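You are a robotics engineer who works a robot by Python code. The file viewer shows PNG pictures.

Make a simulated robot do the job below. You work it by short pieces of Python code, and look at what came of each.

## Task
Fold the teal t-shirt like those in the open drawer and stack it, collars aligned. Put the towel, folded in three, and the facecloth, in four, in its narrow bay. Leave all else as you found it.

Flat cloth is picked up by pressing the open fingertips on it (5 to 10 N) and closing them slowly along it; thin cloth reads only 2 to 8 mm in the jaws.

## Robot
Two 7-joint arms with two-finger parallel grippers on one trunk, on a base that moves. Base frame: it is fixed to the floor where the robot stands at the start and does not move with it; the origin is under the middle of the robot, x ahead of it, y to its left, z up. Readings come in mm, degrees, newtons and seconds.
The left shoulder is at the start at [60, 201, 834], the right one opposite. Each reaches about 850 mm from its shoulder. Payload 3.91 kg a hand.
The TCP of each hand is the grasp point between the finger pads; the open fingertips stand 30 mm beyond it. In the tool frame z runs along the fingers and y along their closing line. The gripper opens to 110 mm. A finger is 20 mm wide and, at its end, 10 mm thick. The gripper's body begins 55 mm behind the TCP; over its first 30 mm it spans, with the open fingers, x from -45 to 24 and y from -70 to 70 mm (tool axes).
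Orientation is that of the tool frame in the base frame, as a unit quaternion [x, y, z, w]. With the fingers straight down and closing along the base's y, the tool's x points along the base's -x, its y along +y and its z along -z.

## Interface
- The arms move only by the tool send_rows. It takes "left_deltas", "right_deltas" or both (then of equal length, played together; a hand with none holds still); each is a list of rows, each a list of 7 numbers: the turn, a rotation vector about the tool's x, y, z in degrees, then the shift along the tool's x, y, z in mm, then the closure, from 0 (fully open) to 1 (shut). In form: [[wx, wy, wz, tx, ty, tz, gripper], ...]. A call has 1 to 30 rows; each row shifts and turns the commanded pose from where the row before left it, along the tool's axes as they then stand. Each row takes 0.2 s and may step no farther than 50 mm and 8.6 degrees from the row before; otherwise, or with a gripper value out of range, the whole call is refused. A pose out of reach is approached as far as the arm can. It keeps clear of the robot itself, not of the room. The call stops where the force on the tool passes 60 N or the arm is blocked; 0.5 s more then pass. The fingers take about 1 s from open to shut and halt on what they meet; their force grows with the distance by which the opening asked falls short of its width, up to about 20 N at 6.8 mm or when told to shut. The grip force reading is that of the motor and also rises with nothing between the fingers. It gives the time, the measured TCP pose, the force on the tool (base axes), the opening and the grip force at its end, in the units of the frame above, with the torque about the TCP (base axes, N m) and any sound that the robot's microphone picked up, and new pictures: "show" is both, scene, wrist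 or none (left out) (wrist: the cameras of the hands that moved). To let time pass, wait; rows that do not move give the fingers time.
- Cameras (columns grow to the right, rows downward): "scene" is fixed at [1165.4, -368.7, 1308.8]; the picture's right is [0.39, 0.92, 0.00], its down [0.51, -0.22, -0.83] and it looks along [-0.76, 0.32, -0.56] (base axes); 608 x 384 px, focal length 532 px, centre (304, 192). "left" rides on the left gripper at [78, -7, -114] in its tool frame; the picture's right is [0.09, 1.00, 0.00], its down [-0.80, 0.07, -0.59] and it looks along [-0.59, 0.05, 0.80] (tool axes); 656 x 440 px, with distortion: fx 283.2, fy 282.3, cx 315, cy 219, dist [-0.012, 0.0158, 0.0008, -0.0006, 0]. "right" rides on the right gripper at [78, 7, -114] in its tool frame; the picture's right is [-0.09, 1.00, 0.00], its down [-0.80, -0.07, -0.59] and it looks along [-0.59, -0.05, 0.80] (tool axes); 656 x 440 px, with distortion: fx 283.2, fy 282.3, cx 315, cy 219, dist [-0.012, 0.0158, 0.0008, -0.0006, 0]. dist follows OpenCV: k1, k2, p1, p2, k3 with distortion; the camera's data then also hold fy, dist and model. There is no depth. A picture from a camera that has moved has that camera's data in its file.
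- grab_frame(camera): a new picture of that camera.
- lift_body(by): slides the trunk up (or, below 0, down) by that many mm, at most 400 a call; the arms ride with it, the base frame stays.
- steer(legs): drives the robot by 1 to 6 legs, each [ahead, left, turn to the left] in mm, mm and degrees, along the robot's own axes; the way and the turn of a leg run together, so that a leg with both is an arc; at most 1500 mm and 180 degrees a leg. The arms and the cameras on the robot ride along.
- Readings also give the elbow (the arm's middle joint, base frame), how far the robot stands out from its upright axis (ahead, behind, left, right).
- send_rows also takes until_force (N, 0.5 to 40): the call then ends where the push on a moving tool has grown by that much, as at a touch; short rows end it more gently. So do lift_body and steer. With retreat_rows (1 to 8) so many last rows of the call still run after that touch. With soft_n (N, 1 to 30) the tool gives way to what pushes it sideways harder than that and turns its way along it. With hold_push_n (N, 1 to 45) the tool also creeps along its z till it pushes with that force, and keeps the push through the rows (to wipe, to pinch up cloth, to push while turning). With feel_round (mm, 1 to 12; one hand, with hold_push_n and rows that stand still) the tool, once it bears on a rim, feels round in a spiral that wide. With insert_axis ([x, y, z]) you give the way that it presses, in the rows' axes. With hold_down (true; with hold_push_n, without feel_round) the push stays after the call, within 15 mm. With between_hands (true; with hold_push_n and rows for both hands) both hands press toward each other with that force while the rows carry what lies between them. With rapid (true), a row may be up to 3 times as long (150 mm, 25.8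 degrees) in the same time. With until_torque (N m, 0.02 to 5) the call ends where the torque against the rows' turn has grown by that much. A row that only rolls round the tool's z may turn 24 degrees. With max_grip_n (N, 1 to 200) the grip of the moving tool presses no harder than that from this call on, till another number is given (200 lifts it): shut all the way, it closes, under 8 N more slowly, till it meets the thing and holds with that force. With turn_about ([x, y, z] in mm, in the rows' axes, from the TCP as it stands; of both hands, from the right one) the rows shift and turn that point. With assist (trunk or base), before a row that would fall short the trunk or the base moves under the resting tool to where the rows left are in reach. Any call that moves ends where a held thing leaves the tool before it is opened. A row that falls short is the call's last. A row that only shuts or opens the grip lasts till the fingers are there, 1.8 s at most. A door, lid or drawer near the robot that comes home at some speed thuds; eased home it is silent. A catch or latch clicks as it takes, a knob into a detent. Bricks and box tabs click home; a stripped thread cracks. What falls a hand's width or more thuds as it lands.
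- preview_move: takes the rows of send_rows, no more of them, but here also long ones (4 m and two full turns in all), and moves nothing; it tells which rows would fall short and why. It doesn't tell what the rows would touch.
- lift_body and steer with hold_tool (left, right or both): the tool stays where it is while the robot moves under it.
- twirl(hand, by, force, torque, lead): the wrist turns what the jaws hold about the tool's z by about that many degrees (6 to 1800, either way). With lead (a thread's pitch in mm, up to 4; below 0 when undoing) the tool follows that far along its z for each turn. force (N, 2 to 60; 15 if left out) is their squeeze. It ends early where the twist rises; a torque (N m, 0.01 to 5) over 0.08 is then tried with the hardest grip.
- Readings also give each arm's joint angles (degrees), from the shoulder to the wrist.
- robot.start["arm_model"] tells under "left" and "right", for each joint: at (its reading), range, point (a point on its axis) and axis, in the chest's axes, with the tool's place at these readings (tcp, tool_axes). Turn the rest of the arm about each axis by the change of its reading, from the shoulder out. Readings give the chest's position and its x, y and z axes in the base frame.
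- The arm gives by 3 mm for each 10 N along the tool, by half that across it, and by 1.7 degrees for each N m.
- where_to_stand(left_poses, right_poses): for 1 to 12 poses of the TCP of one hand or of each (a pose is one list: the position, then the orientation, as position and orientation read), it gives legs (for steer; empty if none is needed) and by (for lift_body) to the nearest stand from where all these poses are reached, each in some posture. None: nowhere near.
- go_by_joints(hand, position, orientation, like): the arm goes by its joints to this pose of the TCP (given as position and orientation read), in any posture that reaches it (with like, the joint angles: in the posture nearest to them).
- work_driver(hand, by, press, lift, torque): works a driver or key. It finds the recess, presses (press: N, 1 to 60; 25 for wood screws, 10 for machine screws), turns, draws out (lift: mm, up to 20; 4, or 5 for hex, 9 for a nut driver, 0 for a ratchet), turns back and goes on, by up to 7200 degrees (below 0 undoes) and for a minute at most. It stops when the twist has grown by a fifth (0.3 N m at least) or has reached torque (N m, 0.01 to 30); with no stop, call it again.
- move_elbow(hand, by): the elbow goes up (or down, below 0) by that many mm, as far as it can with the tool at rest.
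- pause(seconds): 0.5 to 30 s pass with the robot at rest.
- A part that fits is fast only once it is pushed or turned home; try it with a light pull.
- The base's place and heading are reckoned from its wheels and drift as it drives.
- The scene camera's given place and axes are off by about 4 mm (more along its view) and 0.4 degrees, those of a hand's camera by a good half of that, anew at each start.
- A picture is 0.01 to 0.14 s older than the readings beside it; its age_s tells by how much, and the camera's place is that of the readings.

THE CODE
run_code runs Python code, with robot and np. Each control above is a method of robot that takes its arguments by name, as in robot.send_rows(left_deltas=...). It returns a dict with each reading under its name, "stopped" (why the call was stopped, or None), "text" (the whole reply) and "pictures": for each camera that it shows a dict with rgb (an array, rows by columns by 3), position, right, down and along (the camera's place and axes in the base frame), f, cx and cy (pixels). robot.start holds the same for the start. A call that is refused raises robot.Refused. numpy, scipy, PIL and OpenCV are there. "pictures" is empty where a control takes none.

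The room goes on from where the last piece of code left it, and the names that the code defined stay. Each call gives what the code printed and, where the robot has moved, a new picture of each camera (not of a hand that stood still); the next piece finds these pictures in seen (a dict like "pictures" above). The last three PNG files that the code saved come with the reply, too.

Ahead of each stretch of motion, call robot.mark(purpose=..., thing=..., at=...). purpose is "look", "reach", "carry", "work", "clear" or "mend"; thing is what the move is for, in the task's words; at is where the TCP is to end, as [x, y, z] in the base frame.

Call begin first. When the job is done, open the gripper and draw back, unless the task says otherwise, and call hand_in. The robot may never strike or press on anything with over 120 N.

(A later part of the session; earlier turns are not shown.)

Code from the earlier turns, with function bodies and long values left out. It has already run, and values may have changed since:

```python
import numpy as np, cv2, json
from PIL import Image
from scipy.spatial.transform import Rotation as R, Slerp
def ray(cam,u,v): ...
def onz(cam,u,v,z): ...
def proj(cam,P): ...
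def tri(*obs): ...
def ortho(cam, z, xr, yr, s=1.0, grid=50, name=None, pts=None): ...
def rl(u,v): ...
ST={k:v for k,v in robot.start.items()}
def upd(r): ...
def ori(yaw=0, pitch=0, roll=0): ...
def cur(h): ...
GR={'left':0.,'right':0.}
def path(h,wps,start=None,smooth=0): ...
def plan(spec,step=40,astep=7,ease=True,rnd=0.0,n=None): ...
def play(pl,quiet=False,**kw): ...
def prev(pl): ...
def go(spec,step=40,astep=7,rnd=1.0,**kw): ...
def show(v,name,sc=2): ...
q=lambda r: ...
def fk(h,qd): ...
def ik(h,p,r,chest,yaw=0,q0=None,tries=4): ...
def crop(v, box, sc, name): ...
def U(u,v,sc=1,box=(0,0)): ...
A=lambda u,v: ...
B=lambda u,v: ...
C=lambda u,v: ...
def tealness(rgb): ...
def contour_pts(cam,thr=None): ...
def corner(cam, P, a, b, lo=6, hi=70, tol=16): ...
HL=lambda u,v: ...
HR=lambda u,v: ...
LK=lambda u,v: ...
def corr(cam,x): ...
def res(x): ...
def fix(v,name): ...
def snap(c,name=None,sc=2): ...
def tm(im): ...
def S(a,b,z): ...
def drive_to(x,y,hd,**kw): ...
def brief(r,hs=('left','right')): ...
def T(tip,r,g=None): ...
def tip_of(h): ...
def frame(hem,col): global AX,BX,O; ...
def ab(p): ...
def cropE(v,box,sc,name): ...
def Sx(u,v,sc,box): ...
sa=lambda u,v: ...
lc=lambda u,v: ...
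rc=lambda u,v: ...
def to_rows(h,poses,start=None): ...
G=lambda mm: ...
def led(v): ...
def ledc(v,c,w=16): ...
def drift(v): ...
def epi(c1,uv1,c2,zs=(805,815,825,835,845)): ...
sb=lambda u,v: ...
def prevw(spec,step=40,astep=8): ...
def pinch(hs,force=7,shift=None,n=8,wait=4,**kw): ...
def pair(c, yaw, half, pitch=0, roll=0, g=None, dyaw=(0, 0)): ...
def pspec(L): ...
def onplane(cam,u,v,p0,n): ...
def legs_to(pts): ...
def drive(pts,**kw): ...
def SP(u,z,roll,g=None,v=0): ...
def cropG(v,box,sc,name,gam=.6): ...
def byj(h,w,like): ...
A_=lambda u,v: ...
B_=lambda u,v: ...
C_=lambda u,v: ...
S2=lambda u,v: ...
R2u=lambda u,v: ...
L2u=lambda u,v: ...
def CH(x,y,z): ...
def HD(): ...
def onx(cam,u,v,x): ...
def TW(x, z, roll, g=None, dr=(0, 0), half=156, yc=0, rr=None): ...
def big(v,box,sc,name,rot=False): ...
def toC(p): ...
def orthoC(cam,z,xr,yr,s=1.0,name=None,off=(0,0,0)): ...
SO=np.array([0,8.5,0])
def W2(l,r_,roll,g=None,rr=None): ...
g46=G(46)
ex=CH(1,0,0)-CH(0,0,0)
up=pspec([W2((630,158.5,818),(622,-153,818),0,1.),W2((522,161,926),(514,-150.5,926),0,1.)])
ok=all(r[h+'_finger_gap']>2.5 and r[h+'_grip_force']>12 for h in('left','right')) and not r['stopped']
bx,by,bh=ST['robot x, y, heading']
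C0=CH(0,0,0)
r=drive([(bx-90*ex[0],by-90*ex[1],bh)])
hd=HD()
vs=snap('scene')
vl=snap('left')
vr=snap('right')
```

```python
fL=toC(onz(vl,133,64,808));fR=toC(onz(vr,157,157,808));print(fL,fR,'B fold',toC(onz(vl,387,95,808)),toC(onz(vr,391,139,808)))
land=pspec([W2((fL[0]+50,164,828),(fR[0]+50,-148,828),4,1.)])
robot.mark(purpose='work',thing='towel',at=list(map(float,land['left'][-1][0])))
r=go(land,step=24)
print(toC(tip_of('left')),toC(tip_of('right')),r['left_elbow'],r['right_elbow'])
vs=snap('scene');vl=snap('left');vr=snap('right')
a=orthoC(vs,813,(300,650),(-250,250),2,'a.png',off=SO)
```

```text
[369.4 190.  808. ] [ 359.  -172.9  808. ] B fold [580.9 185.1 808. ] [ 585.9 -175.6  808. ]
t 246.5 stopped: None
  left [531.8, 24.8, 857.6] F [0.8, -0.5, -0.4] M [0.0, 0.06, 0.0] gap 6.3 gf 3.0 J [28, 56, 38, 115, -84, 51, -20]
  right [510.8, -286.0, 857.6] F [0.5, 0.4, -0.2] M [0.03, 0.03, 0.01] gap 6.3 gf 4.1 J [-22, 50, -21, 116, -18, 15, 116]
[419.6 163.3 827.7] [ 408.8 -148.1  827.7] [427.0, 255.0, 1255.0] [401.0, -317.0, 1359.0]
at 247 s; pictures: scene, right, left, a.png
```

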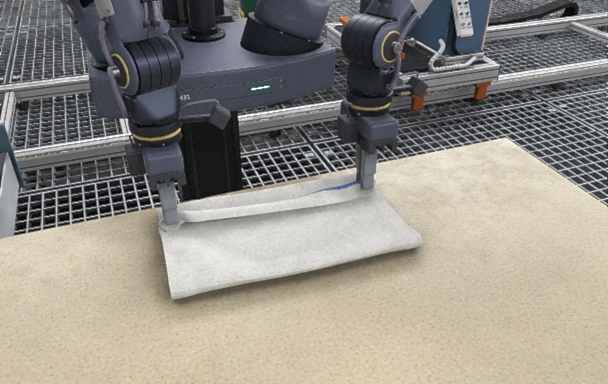

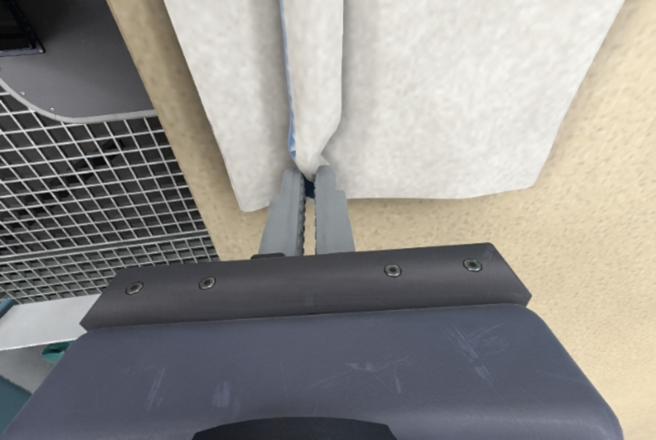

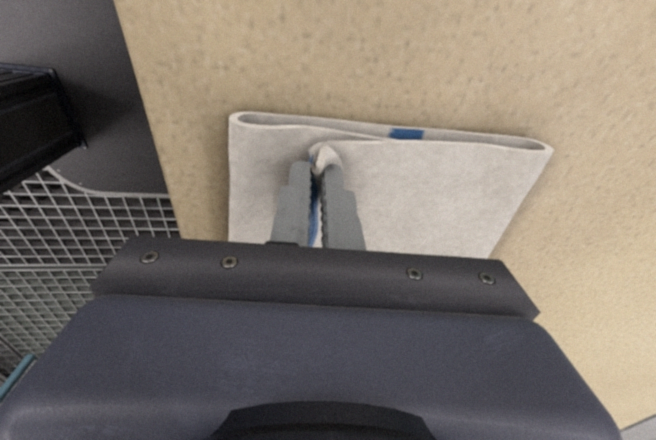

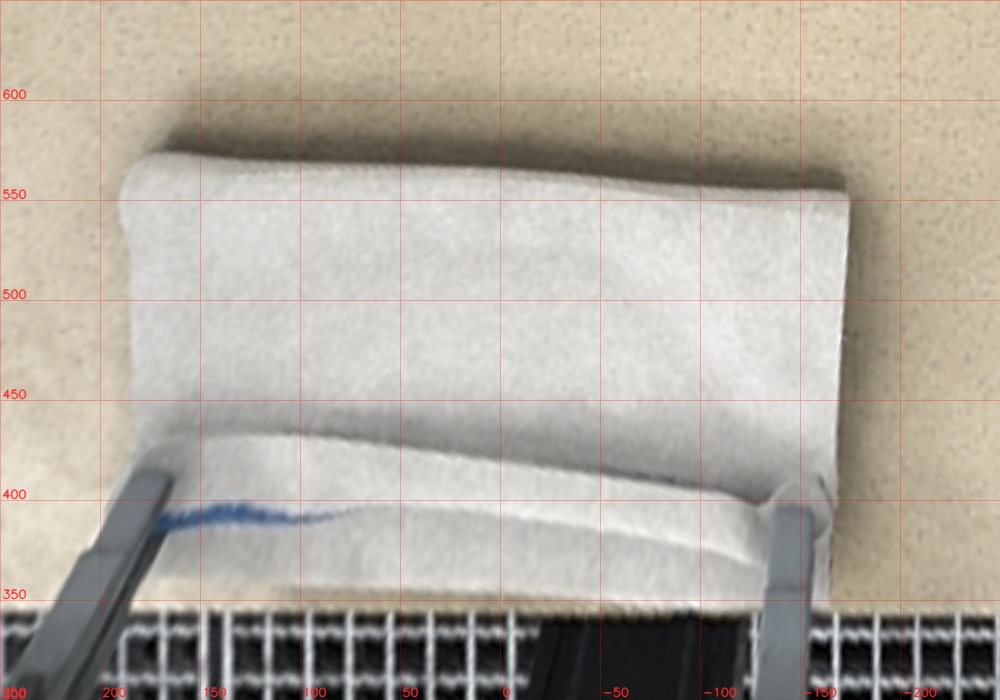

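```python
rel=pspec([W2((400,163,827),(389,-148,827),4,g46)])
sw=pspec([W2((378,152,826),(367,-139,826),4,g46),W2((343,135,827),(332,-124,827),4,g46),W2((345,130,856),(334,-122,856),8,g46)])
if prevw(sw):
    robot.mark(purpose='clear',thing='towel',at=list(map(float,rel['left'][0][0])))
    r=play(plan(rel,n=5,ease=False),quiet=True)
    robot.mark(purpose='work',thing='towel',at=list(map(float,sw['left'][-1][0])))
    r=go(sw,step=16,rnd=0.4)
    print(toC(tip_of('left')),toC(tip_of('right')),r['left_elbow'],r['right_elbow'])
    vs=snap('scene');vl=snap('left');vr=snap('right')
    a=orthoC(vs,815,(300,650),(-250,250),2,'a.png',off=SO)
```

```text
every row is in reach
t 249.7 stopped: None
  left [453.2, -6.4, 885.2] F [0.4, 0.1, -0.3] M [0.0, 0.04, 0.0] gap 45.9 gf 0.1 J [23, 51, 40, 132, -94, 51, 4]
  right [434.4, -256.7, 885.7] F [-0.1, -0.1, -0.4] M [0.03, -0.03, 0.01] gap 45.5 gf 0.1 J [-42, 47, -30, 134, -13, 3, 122]
[344.9 129.7 855.5] [ 334.5 -121.3  856. ] [421.0, 235.0, 1287.0] [347.1, -260.0, 1396.0]
at 250 s; pictures: scene, right, left, a.png
```

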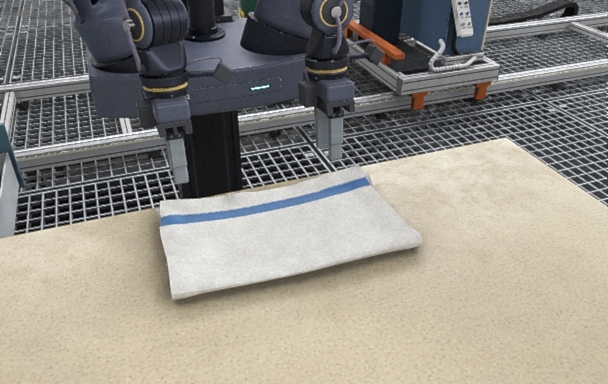

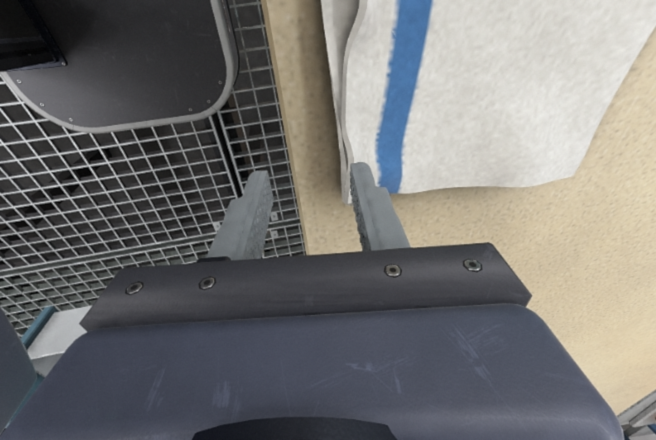

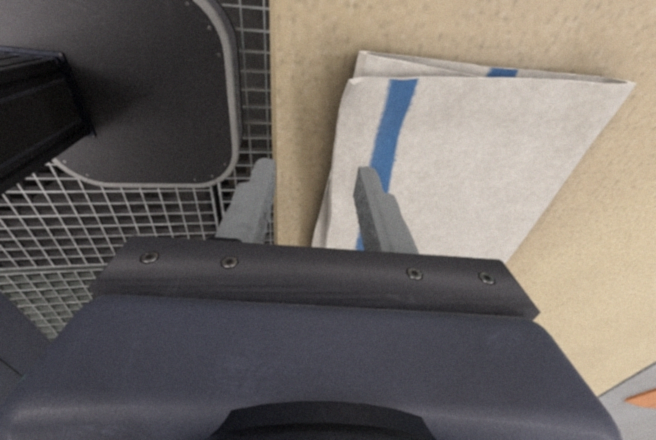

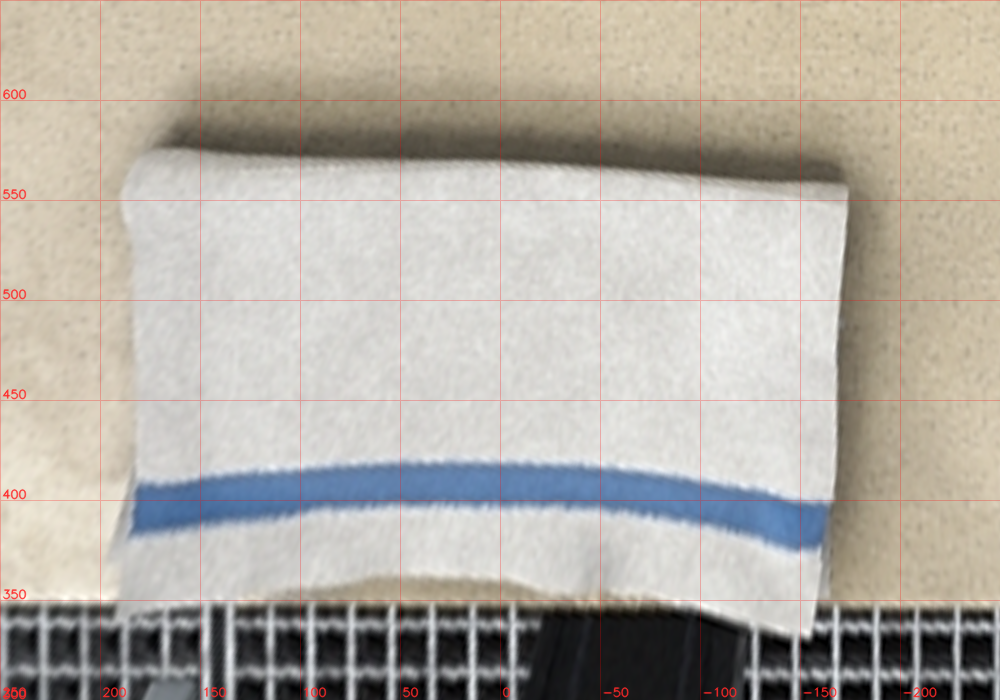

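```python
eL=[toC(onz(vl,u,v,808)) for u,v in [(360,52),(314,243)]];eR=[toC(onz(vr,u,v,808)) for u,v in [(343,203),(333,90),(322,2)]];print(eL,eR)
xL=np.interp(126,[eL[1][1],eL[0][1]],[eL[1][0],eL[0][0]]);xR=np.interp(-122,[e[1] for e in eR],[e[0] for e in eR]);print(xL,xR)
g56=G(56)
ap=pspec([W2((xL+18,127,846),(xR+18,-122,846),10,g56),W2((xL+19,126,820),(xR+19,-122,820),10,g56)])
if prevw(ap):
    robot.mark(purpose='reach',thing='towel',at=list(map(float,ap['left'][-1][0])))
    r=go(ap,step=18,rnd=0.5)
    print(toC(tip_of('left')),toC(tip_of('right')))
    vl=snap('left');vr=snap('right')
    big(vl,(200,60,440,260),4,'a.png');big(vr,(200,60,440,260),4,'b.png')
```

```text
[array([373.1, 189.6, 808. ]), array([357.9,  37.2, 808. ])] [array([ 363.3, -172.6,  808. ]), array([359.7, -84.3, 808. ]), array([356. , -38.8, 808. ])]
366.75669291338585 361.2370328425821
every row is in reach
t 251.4 stopped: None
  left [494.2, -11.0, 849.6] F [0.0, 0.4, -0.2] M [-0.03, 0.0, 0.01] gap 54.8 gf 0.1 J [22, 58, 36, 125, -102, 50, 4]
  right [479.7, -259.0, 849.4] F [0.2, -0.3, -0.2] M [0.04, 0.02, 0.01] gap 55.5 gf 0.0 J [-34, 55, -27, 125, -13, 0, 120]
[386.8 126.4 820.1] [ 380.3 -121.9  819.8]
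at 251 s; pictures: scene, right, left, a.png, b.png
```

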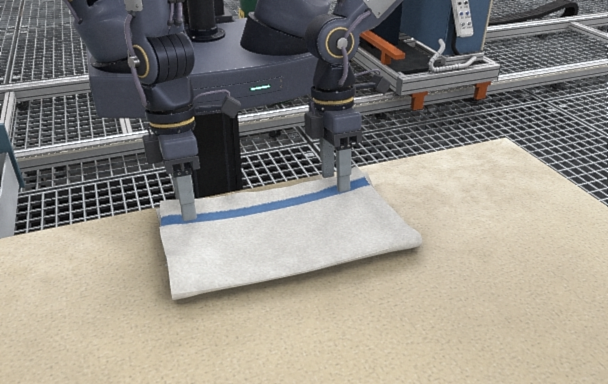

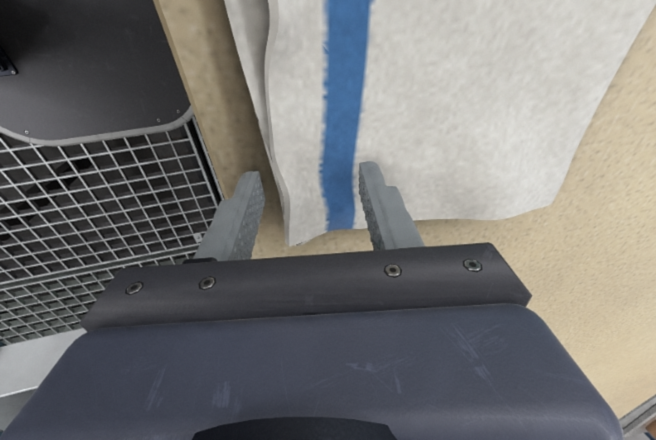

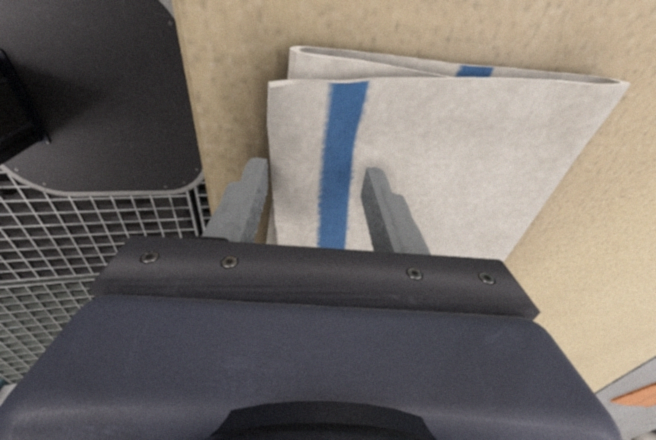

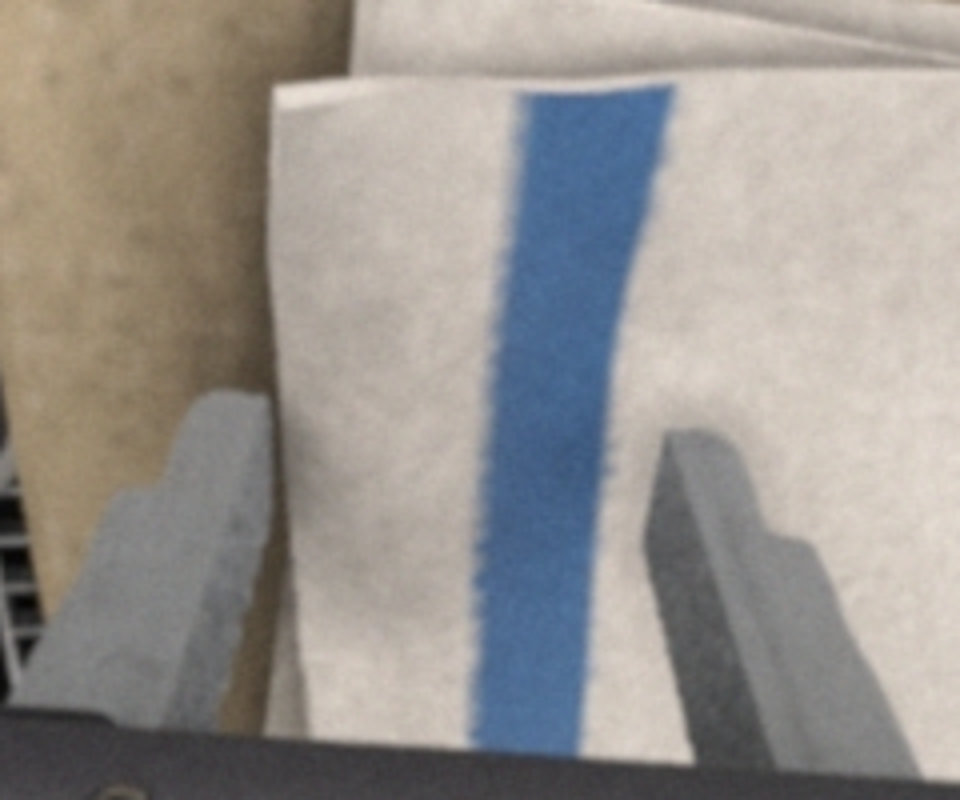

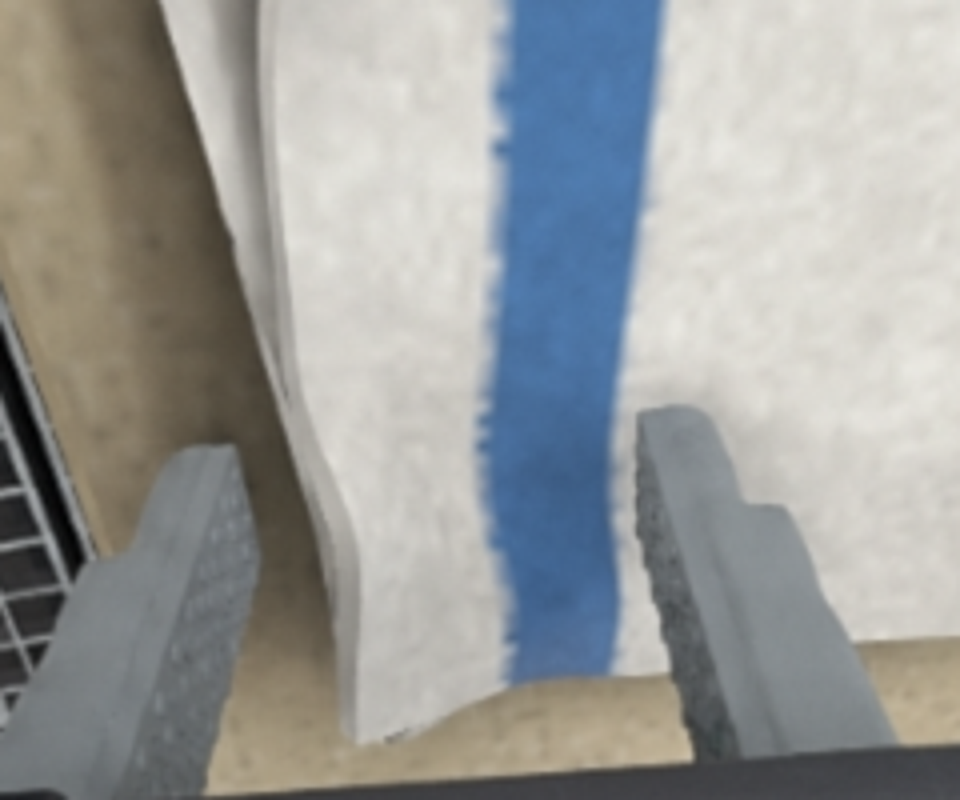

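```python
def pinch2(hs,force,dirs,end=14,n=7,wait=4,frac=0.48,**kw):
    rows={}
    for h in hs:
        p,r=cur(h);o0=(1-GR[h])*110;d=r.inv().apply(np.array(dirs[h],float));sg=np.sign(d[1]);st=(o0-end)/n
        w=np.r_[.35,np.ones(n-1),.65];w=w/w.sum()*(o0-end)*frac
        gs=[G(o0-st*(i+1)) for i in range(n)]+[1.]
        rows[h]=[[0,0,0,0,0,0,GR[h]]]*wait+[[0,0,0,0,float(sg*w[i]),0,gs[i]] for i in range(n+1)]+[[0,0,0,0,0,0,1.]]*3
    r=upd(robot.send_rows(**{h+'_deltas':v for h,v in rows.items()},hold_push_n=force,**kw))
    for h in hs: GR[h]=1.
    brief(r,hs);return r
dn=pspec([W2((386.5,126,810),(383,-122,810),10,g56)])
robot.mark(purpose='reach',thing='towel',at=list(map(float,dn['left'][-1][0])))
r=play(plan(dn,n=2,ease=False))
robot.mark(purpose='work',thing='towel',at=list(map(float,cur('left')[0]+20*ex)))
r=pinch2(['left','right'],7,{'left':ex,'right':ex})
print(toC(tip_of('left')),toC(tip_of('right')))
vl=snap('left');vr=snap('right')
big(vl,(200,60,440,260),4,'a.png');big(vr,(200,60,440,260),4,'b.png')
```

```text
t 252.3 stopped: None
  left [492.9, -11.6, 840.2] F [0.1, 0.1, -0.1] M [0.0, 0.0, 0.01] gap 54.8 gf 0.0 J [22, 60, 35, 124, -104, 50, 6]
  right [482.1, -258.8, 839.9] F [0.1, 0.1, 0.1] M [-0.02, 0.01, 0.0] gap 55.5 gf 0.0 J [-34, 57, -27, 124, -13, -2, 120]
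t 255.6 stopped: None
  left [514.3, -13.5, 838.0] F [-1.9, -1.6, 6.8] M [-0.07, -0.02, 0.02] gap 9.2 gf 20.2 J [22, 60, 34, 120, -101, 49, 1]
  right [502.9, -258.7, 838.6] F [-1.1, 1.9, 7.7] M [0.06, -0.05, -0.01] gap 11.5 gf 19.6 J [-32, 57, -27, 120, -13, 1, 119]
[407.9 124.5 808.5] [ 404.6 -121.   809.1]
at 256 s; pictures: scene, right, left, a.png, b.png
```

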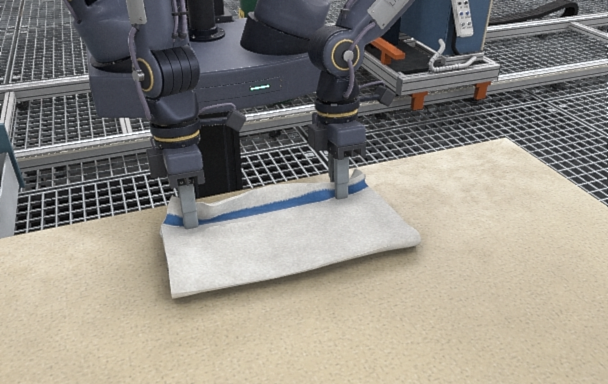

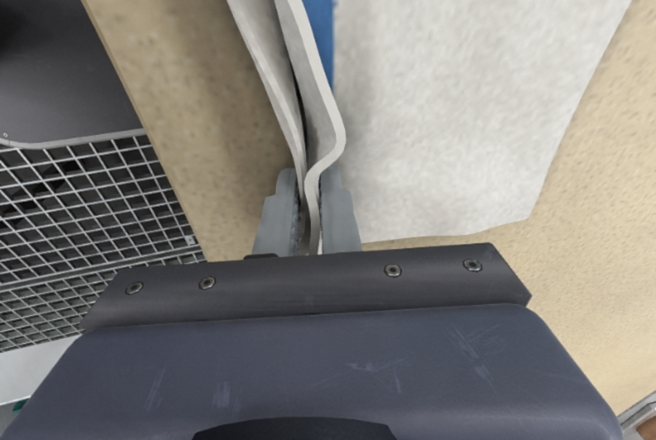

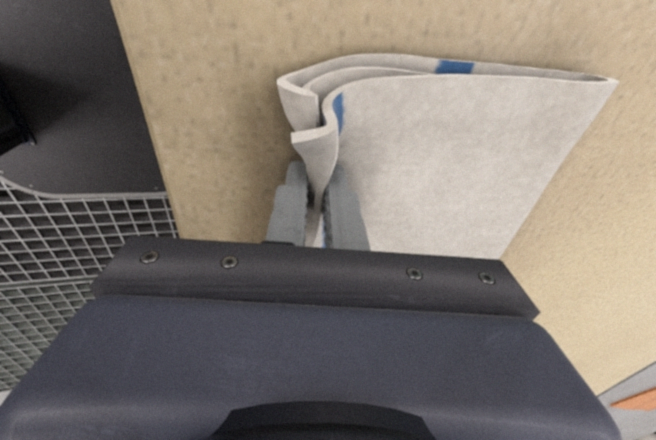

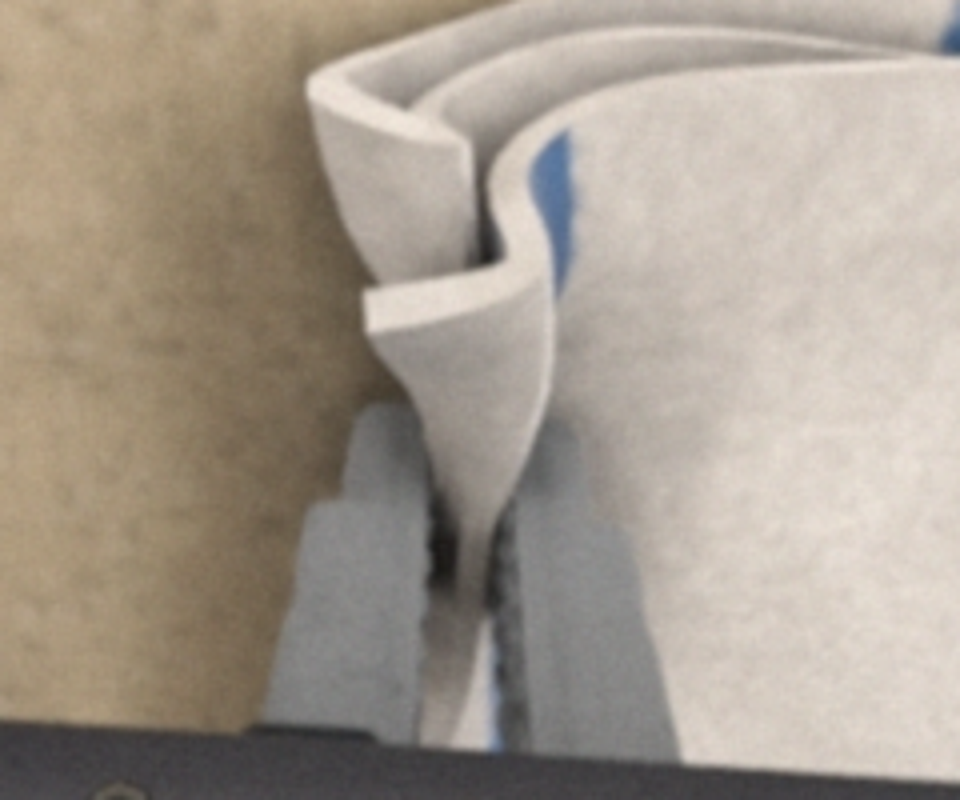

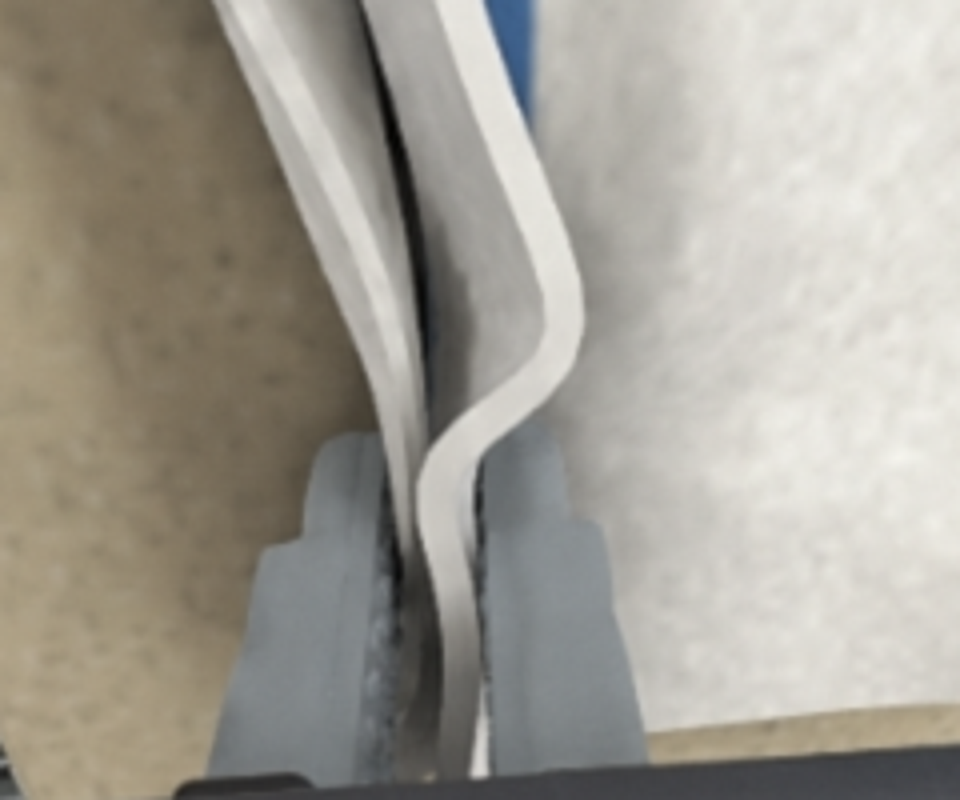

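```python
up=pspec([W2((416,124.5,826),(413,-121,826),8,1.),W2((555,124,975),(552,-121,975),0,1.),W2((560,123,1012),(560,-122,1012),0,1.)])
if prevw(up):
    robot.mark(purpose='carry',thing='towel',at=list(map(float,up['left'][-1][0])))
    r=go(up,step=26,rnd=0.6)
    print(toC(tip_of('left')),toC(tip_of('right')),r['left_elbow'],r['right_elbow'])
    vs=snap('scene');vl=snap('left');vr=snap('right')
```

```text
every row is in reach
t 258.6 stopped: None
  left [673.0, -20.2, 1039.8] F [0.5, -0.6, -0.8] M [-0.04, -0.02, 0.0] gap 8.5 gf 19.4 J [13, 55, 50, 73, -58, 83, -48]
  right [665.0, -266.1, 1038.9] F [0.1, 0.7, -0.8] M [0.04, -0.07, 0.0] gap 8.1 gf 18.8 J [-22, 46, -15, 74, -10, 66, 105]
[ 559.5  123.3 1009.8] [ 559.7 -122.7 1008.9] [446.0, 192.0, 1284.0] [385.0, -333.0, 1374.0]
at 259 s; pictures: scene, right, left
```

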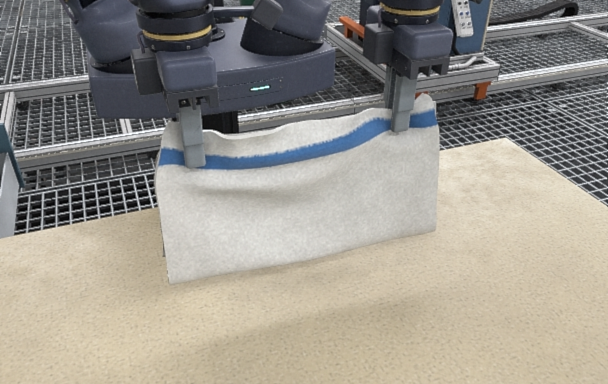

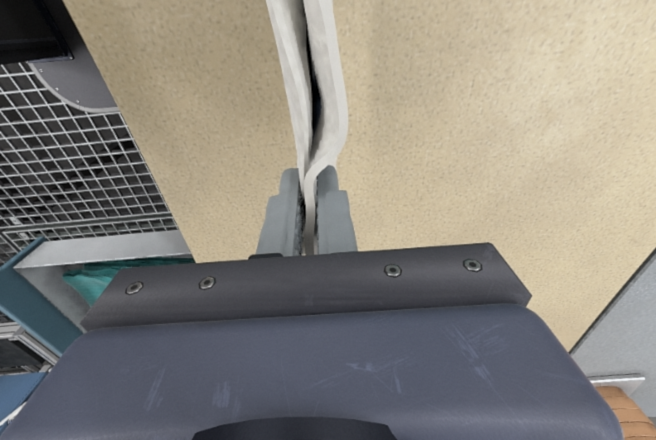

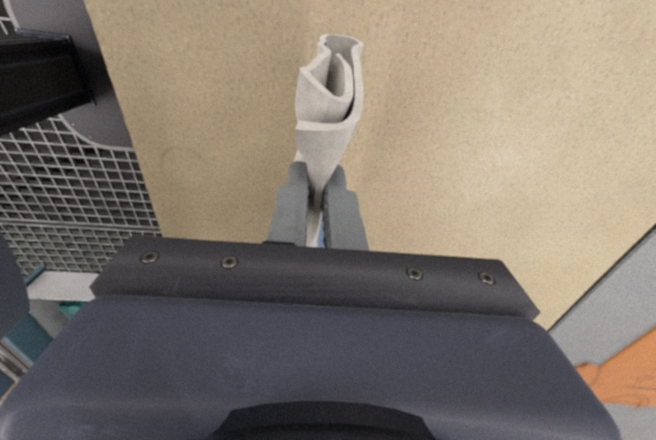

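```python
print('wall',[onz(vr,u,v,697).round() for u,v in [(52,266),(120,259),(188,255)]])
vs2=dict(vs);vs2['position']=np.array(vs['position'])+SO
p,e=tri((vs2,436,231),(vl,345,37));print('bottom',toC(p),e)
for z in (200,250,300,350): print(z,toC(onz(vl,70,109,z)),toC(onz(vr,85,112,z)))
print(legs_to([(185,-600,-92)]))
```

```text
wall [array([  35., -576.,  697.]), array([ 195., -575.,  697.]), array([ 349., -582.,  697.])]
bottom [582.9 187.5 844.8] [3.8, 3.8]
200 [-227. -124.  200.] [-195.2 -238.6  200. ]
250 [-186.1 -107.1  250. ] [-155.2 -228.5  250. ]
300 [-145.2  -90.1  300. ] [-115.1 -218.3  300. ]
350 [-104.4  -73.1  350. ] [ -75.1 -208.1  350. ]
[[443.2801417559199, -294.1360498420895, -90.1]]
at 259 s; pictures: none, as the robot has not moved
```

```python
robot.mark(purpose='carry',thing='towel',at=[165.,-1160.,1040.])
r=drive([(180,-605,-92)])
hd=HD();print(hd,ST['chest position'],toC(tip_of('left')),toC(tip_of('right')))
vs=snap('scene');vl=snap('left');vr=snap('right')
a=orthoC(vl,697,(250,750),(-350,350),1.2);b=orthoC(vr,697,(250,750),(-350,350),1.2)
Image.fromarray(np.vstack([a,b])).save('a.png')
```

```text
base [165.4, -591.4, -94.6]
t 263.3 stopped: None
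  !! cut short: leg 1
  left [248.6, -1163.4, 1039.2] F [-0.6, -0.2, -1.1] M [0.03, 0.04, 0.11] gap 8.1 gf 18.6 J [13, 55, 50, 73, -57, 84, -48]
  right [3.3, -1144.4, 1039.0] F [0.6, 0.0, -0.8] M [-0.01, -0.06, 0.12] gap 8.1 gf 19.3 J [-22, 46, -15, 74, -10, 66, 105]
-94.3815676393155 [168.4, -595.9, 1122.4] [ 559.5  123.4 1009.2] [ 559.3 -122.5 1009. ]
at 264 s; pictures: scene, right, left, a.png
```

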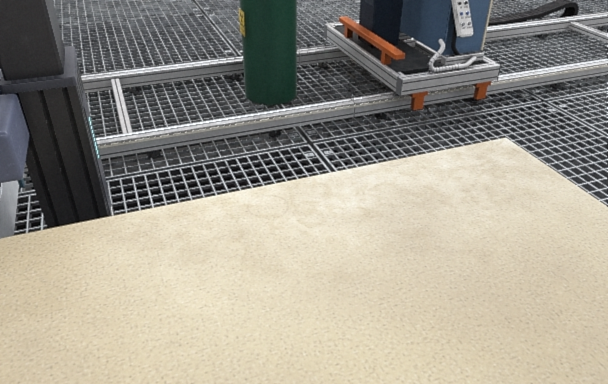

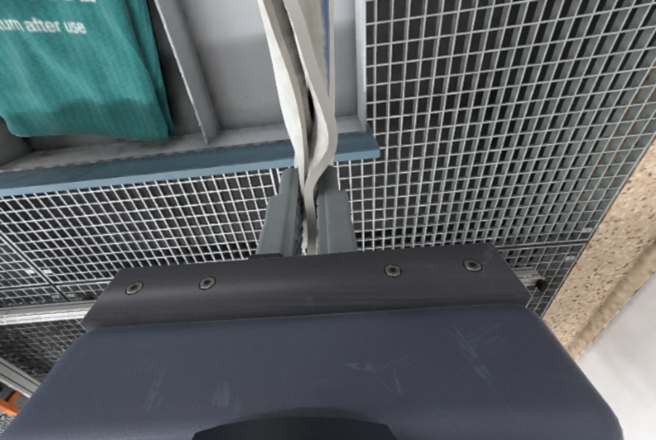

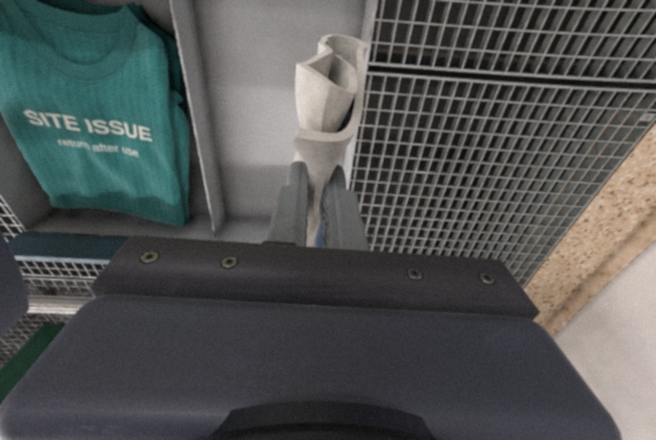

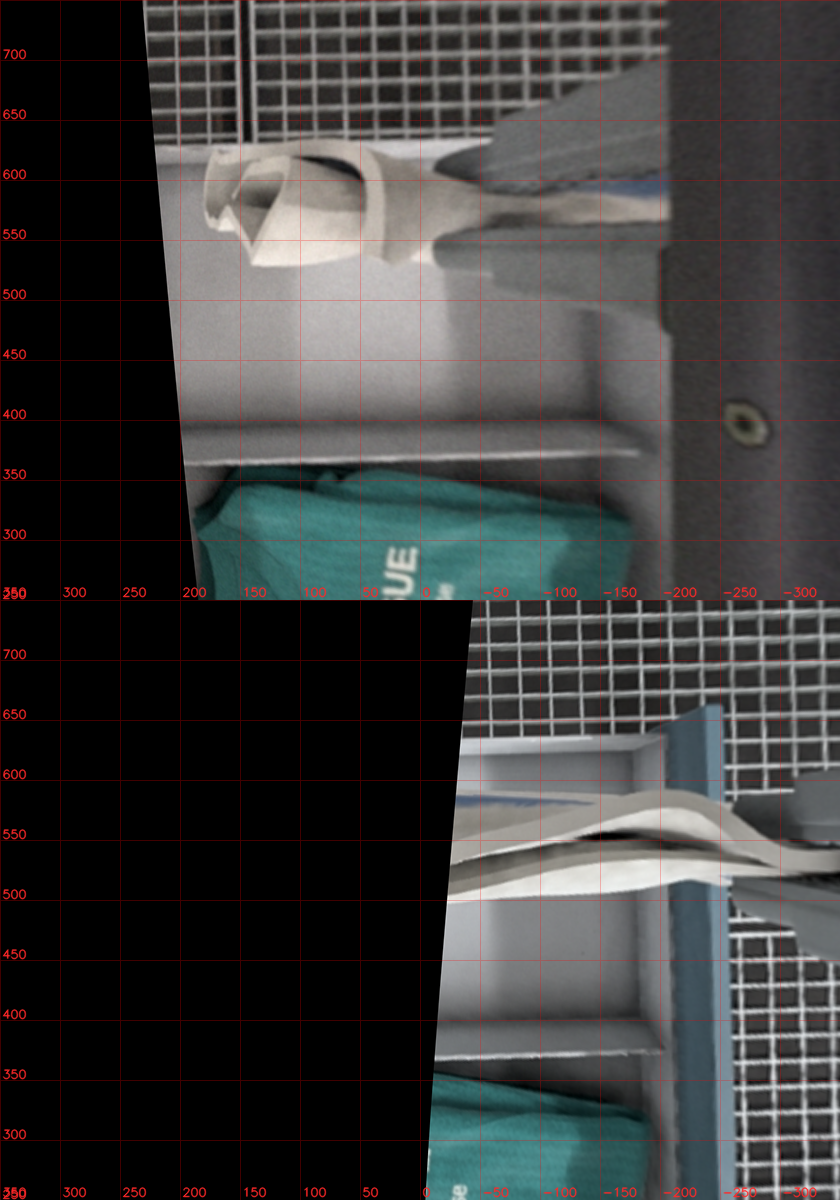

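```python
print(r['text']);print({k:v for k,v in r.items() if k not in('text','pictures') and not k.startswith(('left','right'))})
big(vs,(0,0,200,260),4,'a.png')
```

```text
clock: 263.3
left_position: [248.6, -1163.4, 1039.2]
left_orientation: [0.999, -0.037, 0.002, -0.004]
left_force: [-0.6, -0.2, -1.1]
left_moment: [0.03, 0.04, 0.11]
left_finger_gap: 8.1
left_grip_force: 18.6
left_joint angles: [13.2, 54.9, 49.8, 73.2, -57.4, 83.5, -48.4]
left_elbow: [470.0, -946.0, 1284.0]
right_position: [3.3, -1144.4, 1039.0]
right_orientation: [0.999, -0.036, 0.003, -0.003]
right_force: [0.6, 0.0, -0.8]
right_moment: [-0.01, -0.06, 0.12]
right_finger_gap: 8.1
right_grip_force: 19.3
right_joint angles: [-21.6, 45.9, -14.9, 73.5, -9.6, 65.7, 104.8]
right_elbow: [-51.0, -862.0, 1374.0]
trunk travel left (down, up): [-567.0, 23.0]
robot x, y, heading: [165.4, -591.4, -94.6]
stands out: [620.0, 290.0, 410.0, 290.0]
chest position: [168.4, -595.9, 1122.4]
chest axes: [[-0.0764, -0.9971, -0.0028], [0.9971, -0.0764, -0.0002], [0.0, -0.0028, 1.0]]
cut short: leg 1
{'stopped': None, 'clock': 263.3, 'trunk travel left (down, up)': [-567.0, 23.0], 'robot x, y, heading': [165.4, -591.4, -94.6], 'stands out': [620.0, 290.0, 410.0, 290.0], 'chest position': [168.4, -595.9, 1122.4], 'chest axes': [[-0.0764, -0.9971, -0.0028], [0.9971, -0.0764, -0.0002], [0.0, -0.0028, 1.0]], 'cut short': 'leg 1'}
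at 264 s; pictures: a.png
```

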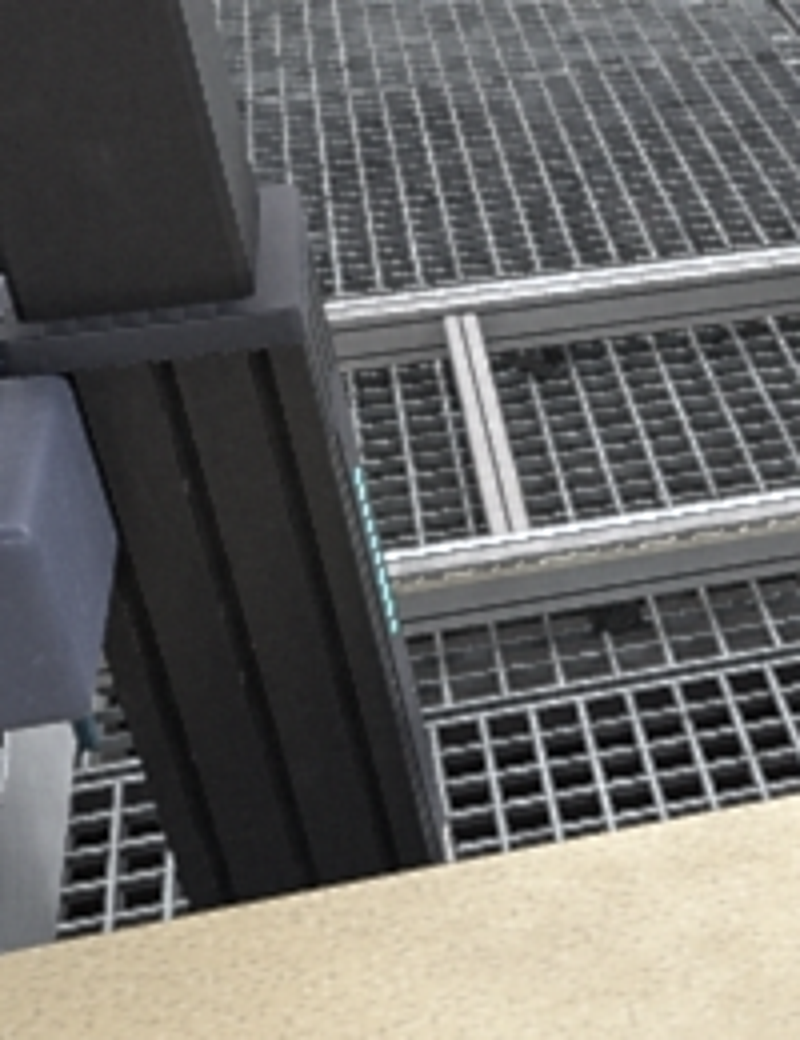

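```python
r=upd(robot.pause(seconds=0.5));print(r['robot x, y, heading'],r['chest position'],r['chest axes']);brief(r)
hd=HD();print(hd,toC(tip_of('left')),toC(tip_of('right')))
vl=snap('left');vr=snap('right')
print(vl['position'],vr['position'])
show(vl,'l.png',2);show(vr,'r.png',2)
a=orthoC(vl,608,(250,750),(-350,350),1.2);b=orthoC(vr,608,(250,750),(-350,350),1.2)
Image.fromarray(np.vstack([a,b])).save('a.png')
```

```text
[165.4, -591.4, -94.6] [168.5, -595.8, 1122.4] [[-0.0762, -0.9971, -0.0027], [0.9971, -0.0762, -0.0003], [0.0001, -0.0027, 1.0]]
t 264.7 stopped: None
  left [248.7, -1163.3, 1039.2] F [-0.5, 0.1, -1.1] M [-0.01, 0.05, 0.12] gap 8.1 gf 18.7 J [13, 55, 50, 73, -57, 84, -48]
  right [3.4, -1144.4, 1039.1] F [0.6, -0.1, -0.8] M [0.01, -0.06, 0.12] gap 8.1 gf 19.6 J [-22, 46, -15, 74, -10, 66, 105]
-94.37014205891218 [ 559.5  123.3 1009.2] [ 559.5 -122.6 1009.1]
[  325.94926337 -1163.64048462  1154.50072234] [   82.00081492 -1159.52340883  1154.11916726]
at 265 s; pictures: scene, l.png, r.png, a.png
```

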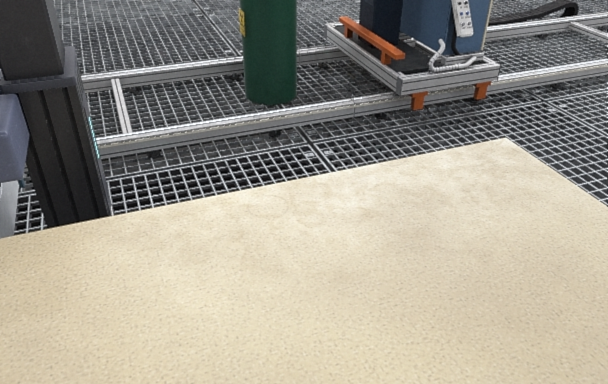

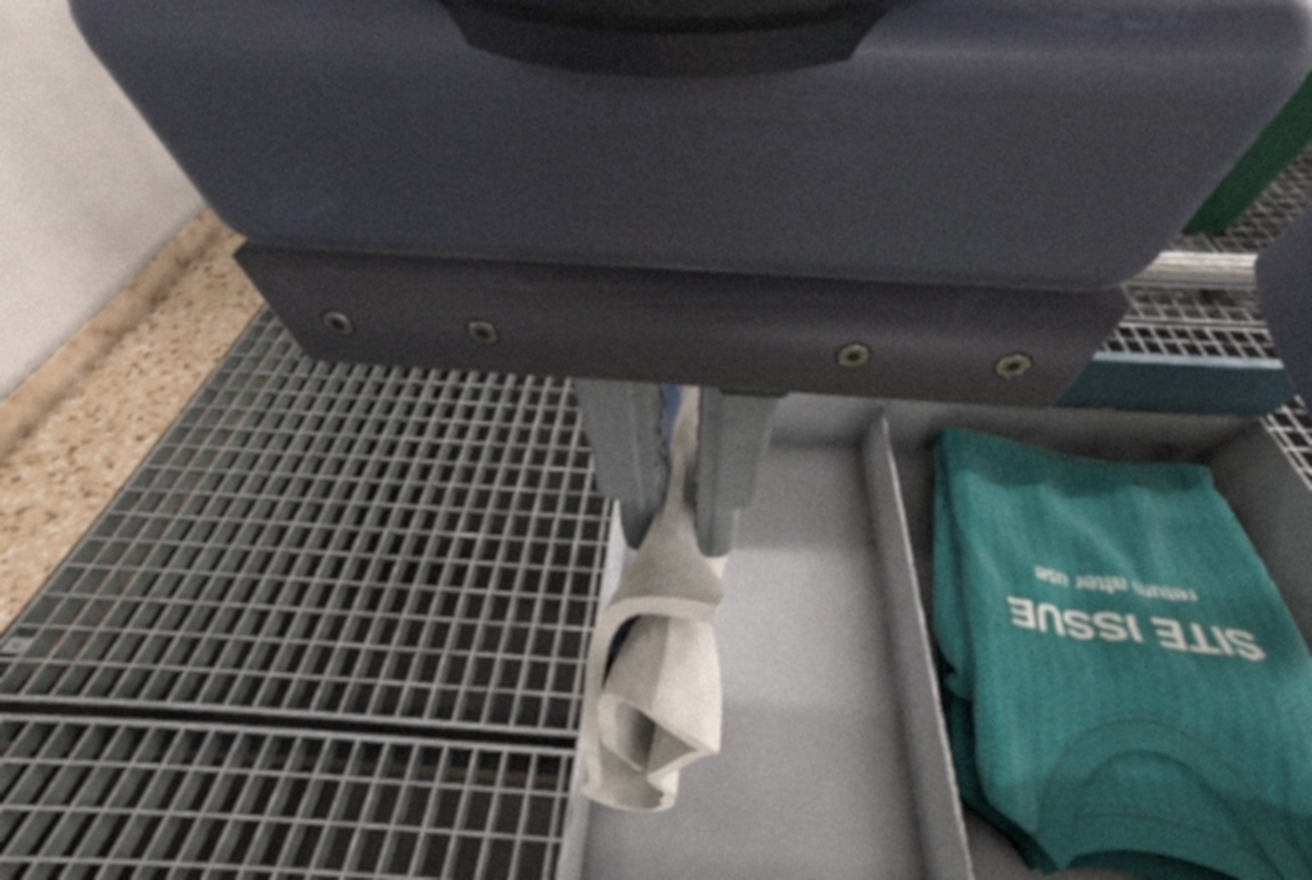

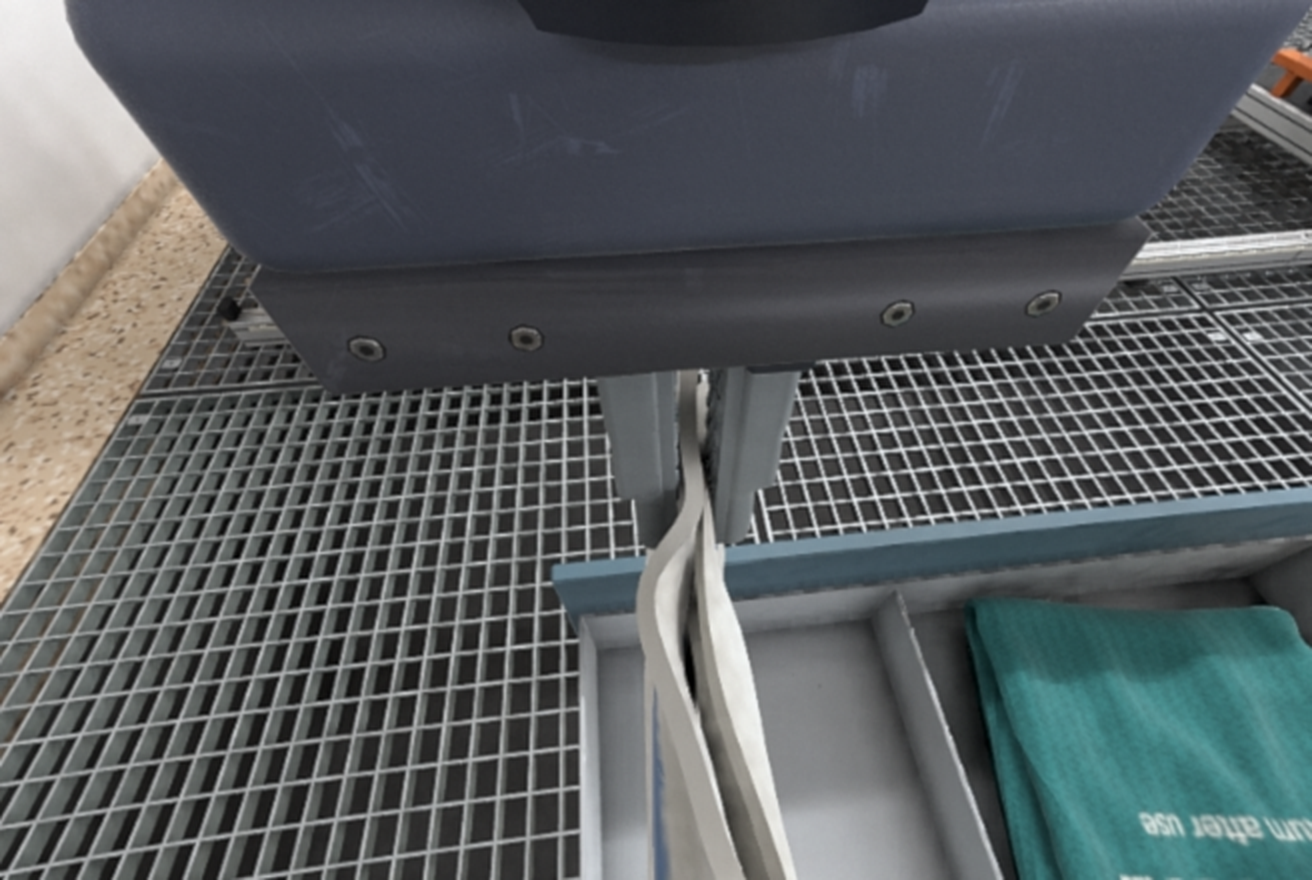

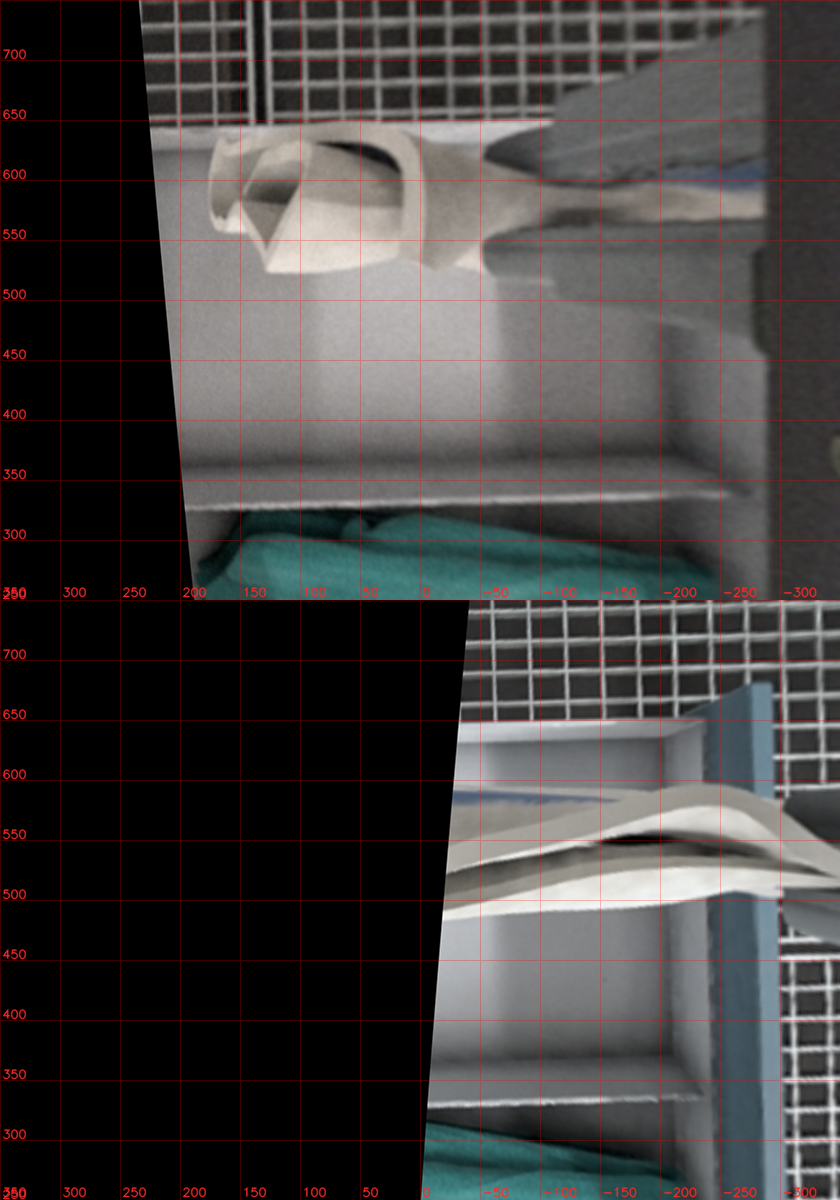

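```python
ex=CH(1,0,0)-CH(0,0,0);ey=CH(0,1,0)-CH(0,0,0)
def lean(deg): return R.from_rotvec(ex*np.radians(deg))   # >0: the hand's top goes toward the robot's right
def W3(l,r_,roll,g=None,ll=0,lr=0): return (T(CH(*l),lean(ll)*ori(hd+1.3-90,0,roll),g),T(CH(*r_),lean(lr)*ori(hd+1.3-90,0,roll),g))
print((lean(5)*ori(hd-90,0,0)).apply([0,0,-1])@ey)
lay=pspec([W3((585,126,900),(591,-119,900),0,1.),W3((588,126,788),(594,-119,788),0,1.,2),W3((560,126,764),(567,-119,762),2,1.,3),W3((498,126,714),(507,-119,711),5,1.,4),W3((440,126,641),(451,-119,640),8,1.,5)])
if prevw(lay):
    robot.mark(purpose='carry',thing='towel',at=list(map(float,lay['left'][-1][0])))
    r=go(lay,step=22,rnd=0.6)
    print(toC(tip_of('left')),toC(tip_of('right')),r['left_elbow'],r['right_elbow'],r['chest position'])
    vl=snap('left');vr=snap('right')
```

```text
-0.08715574274765683
every row is in reach
t 269.6 stopped: None
  left [257.7, -1039.2, 670.7] F [-0.7, -0.4, -0.5] M [0.1, 0.01, 0.05] gap 8.1 gf 18.5 J [16, 85, 20, 95, -110, 44, 3]
  right [15.3, -1031.9, 669.6] F [0.7, -0.3, -0.1] M [0.12, -0.03, 0.05] gap 8.1 gf 20.1 J [-18, 85, -22, 94, -6, -1, 110]
[439.6 125.4 641.1] [ 451.  -119.6  639.9] [438.0, -998.0, 1116.0] [23.0, -964.0, 1184.0] [168.6, -595.6, 1121.2]
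at 270 s; pictures: scene, right, left
```

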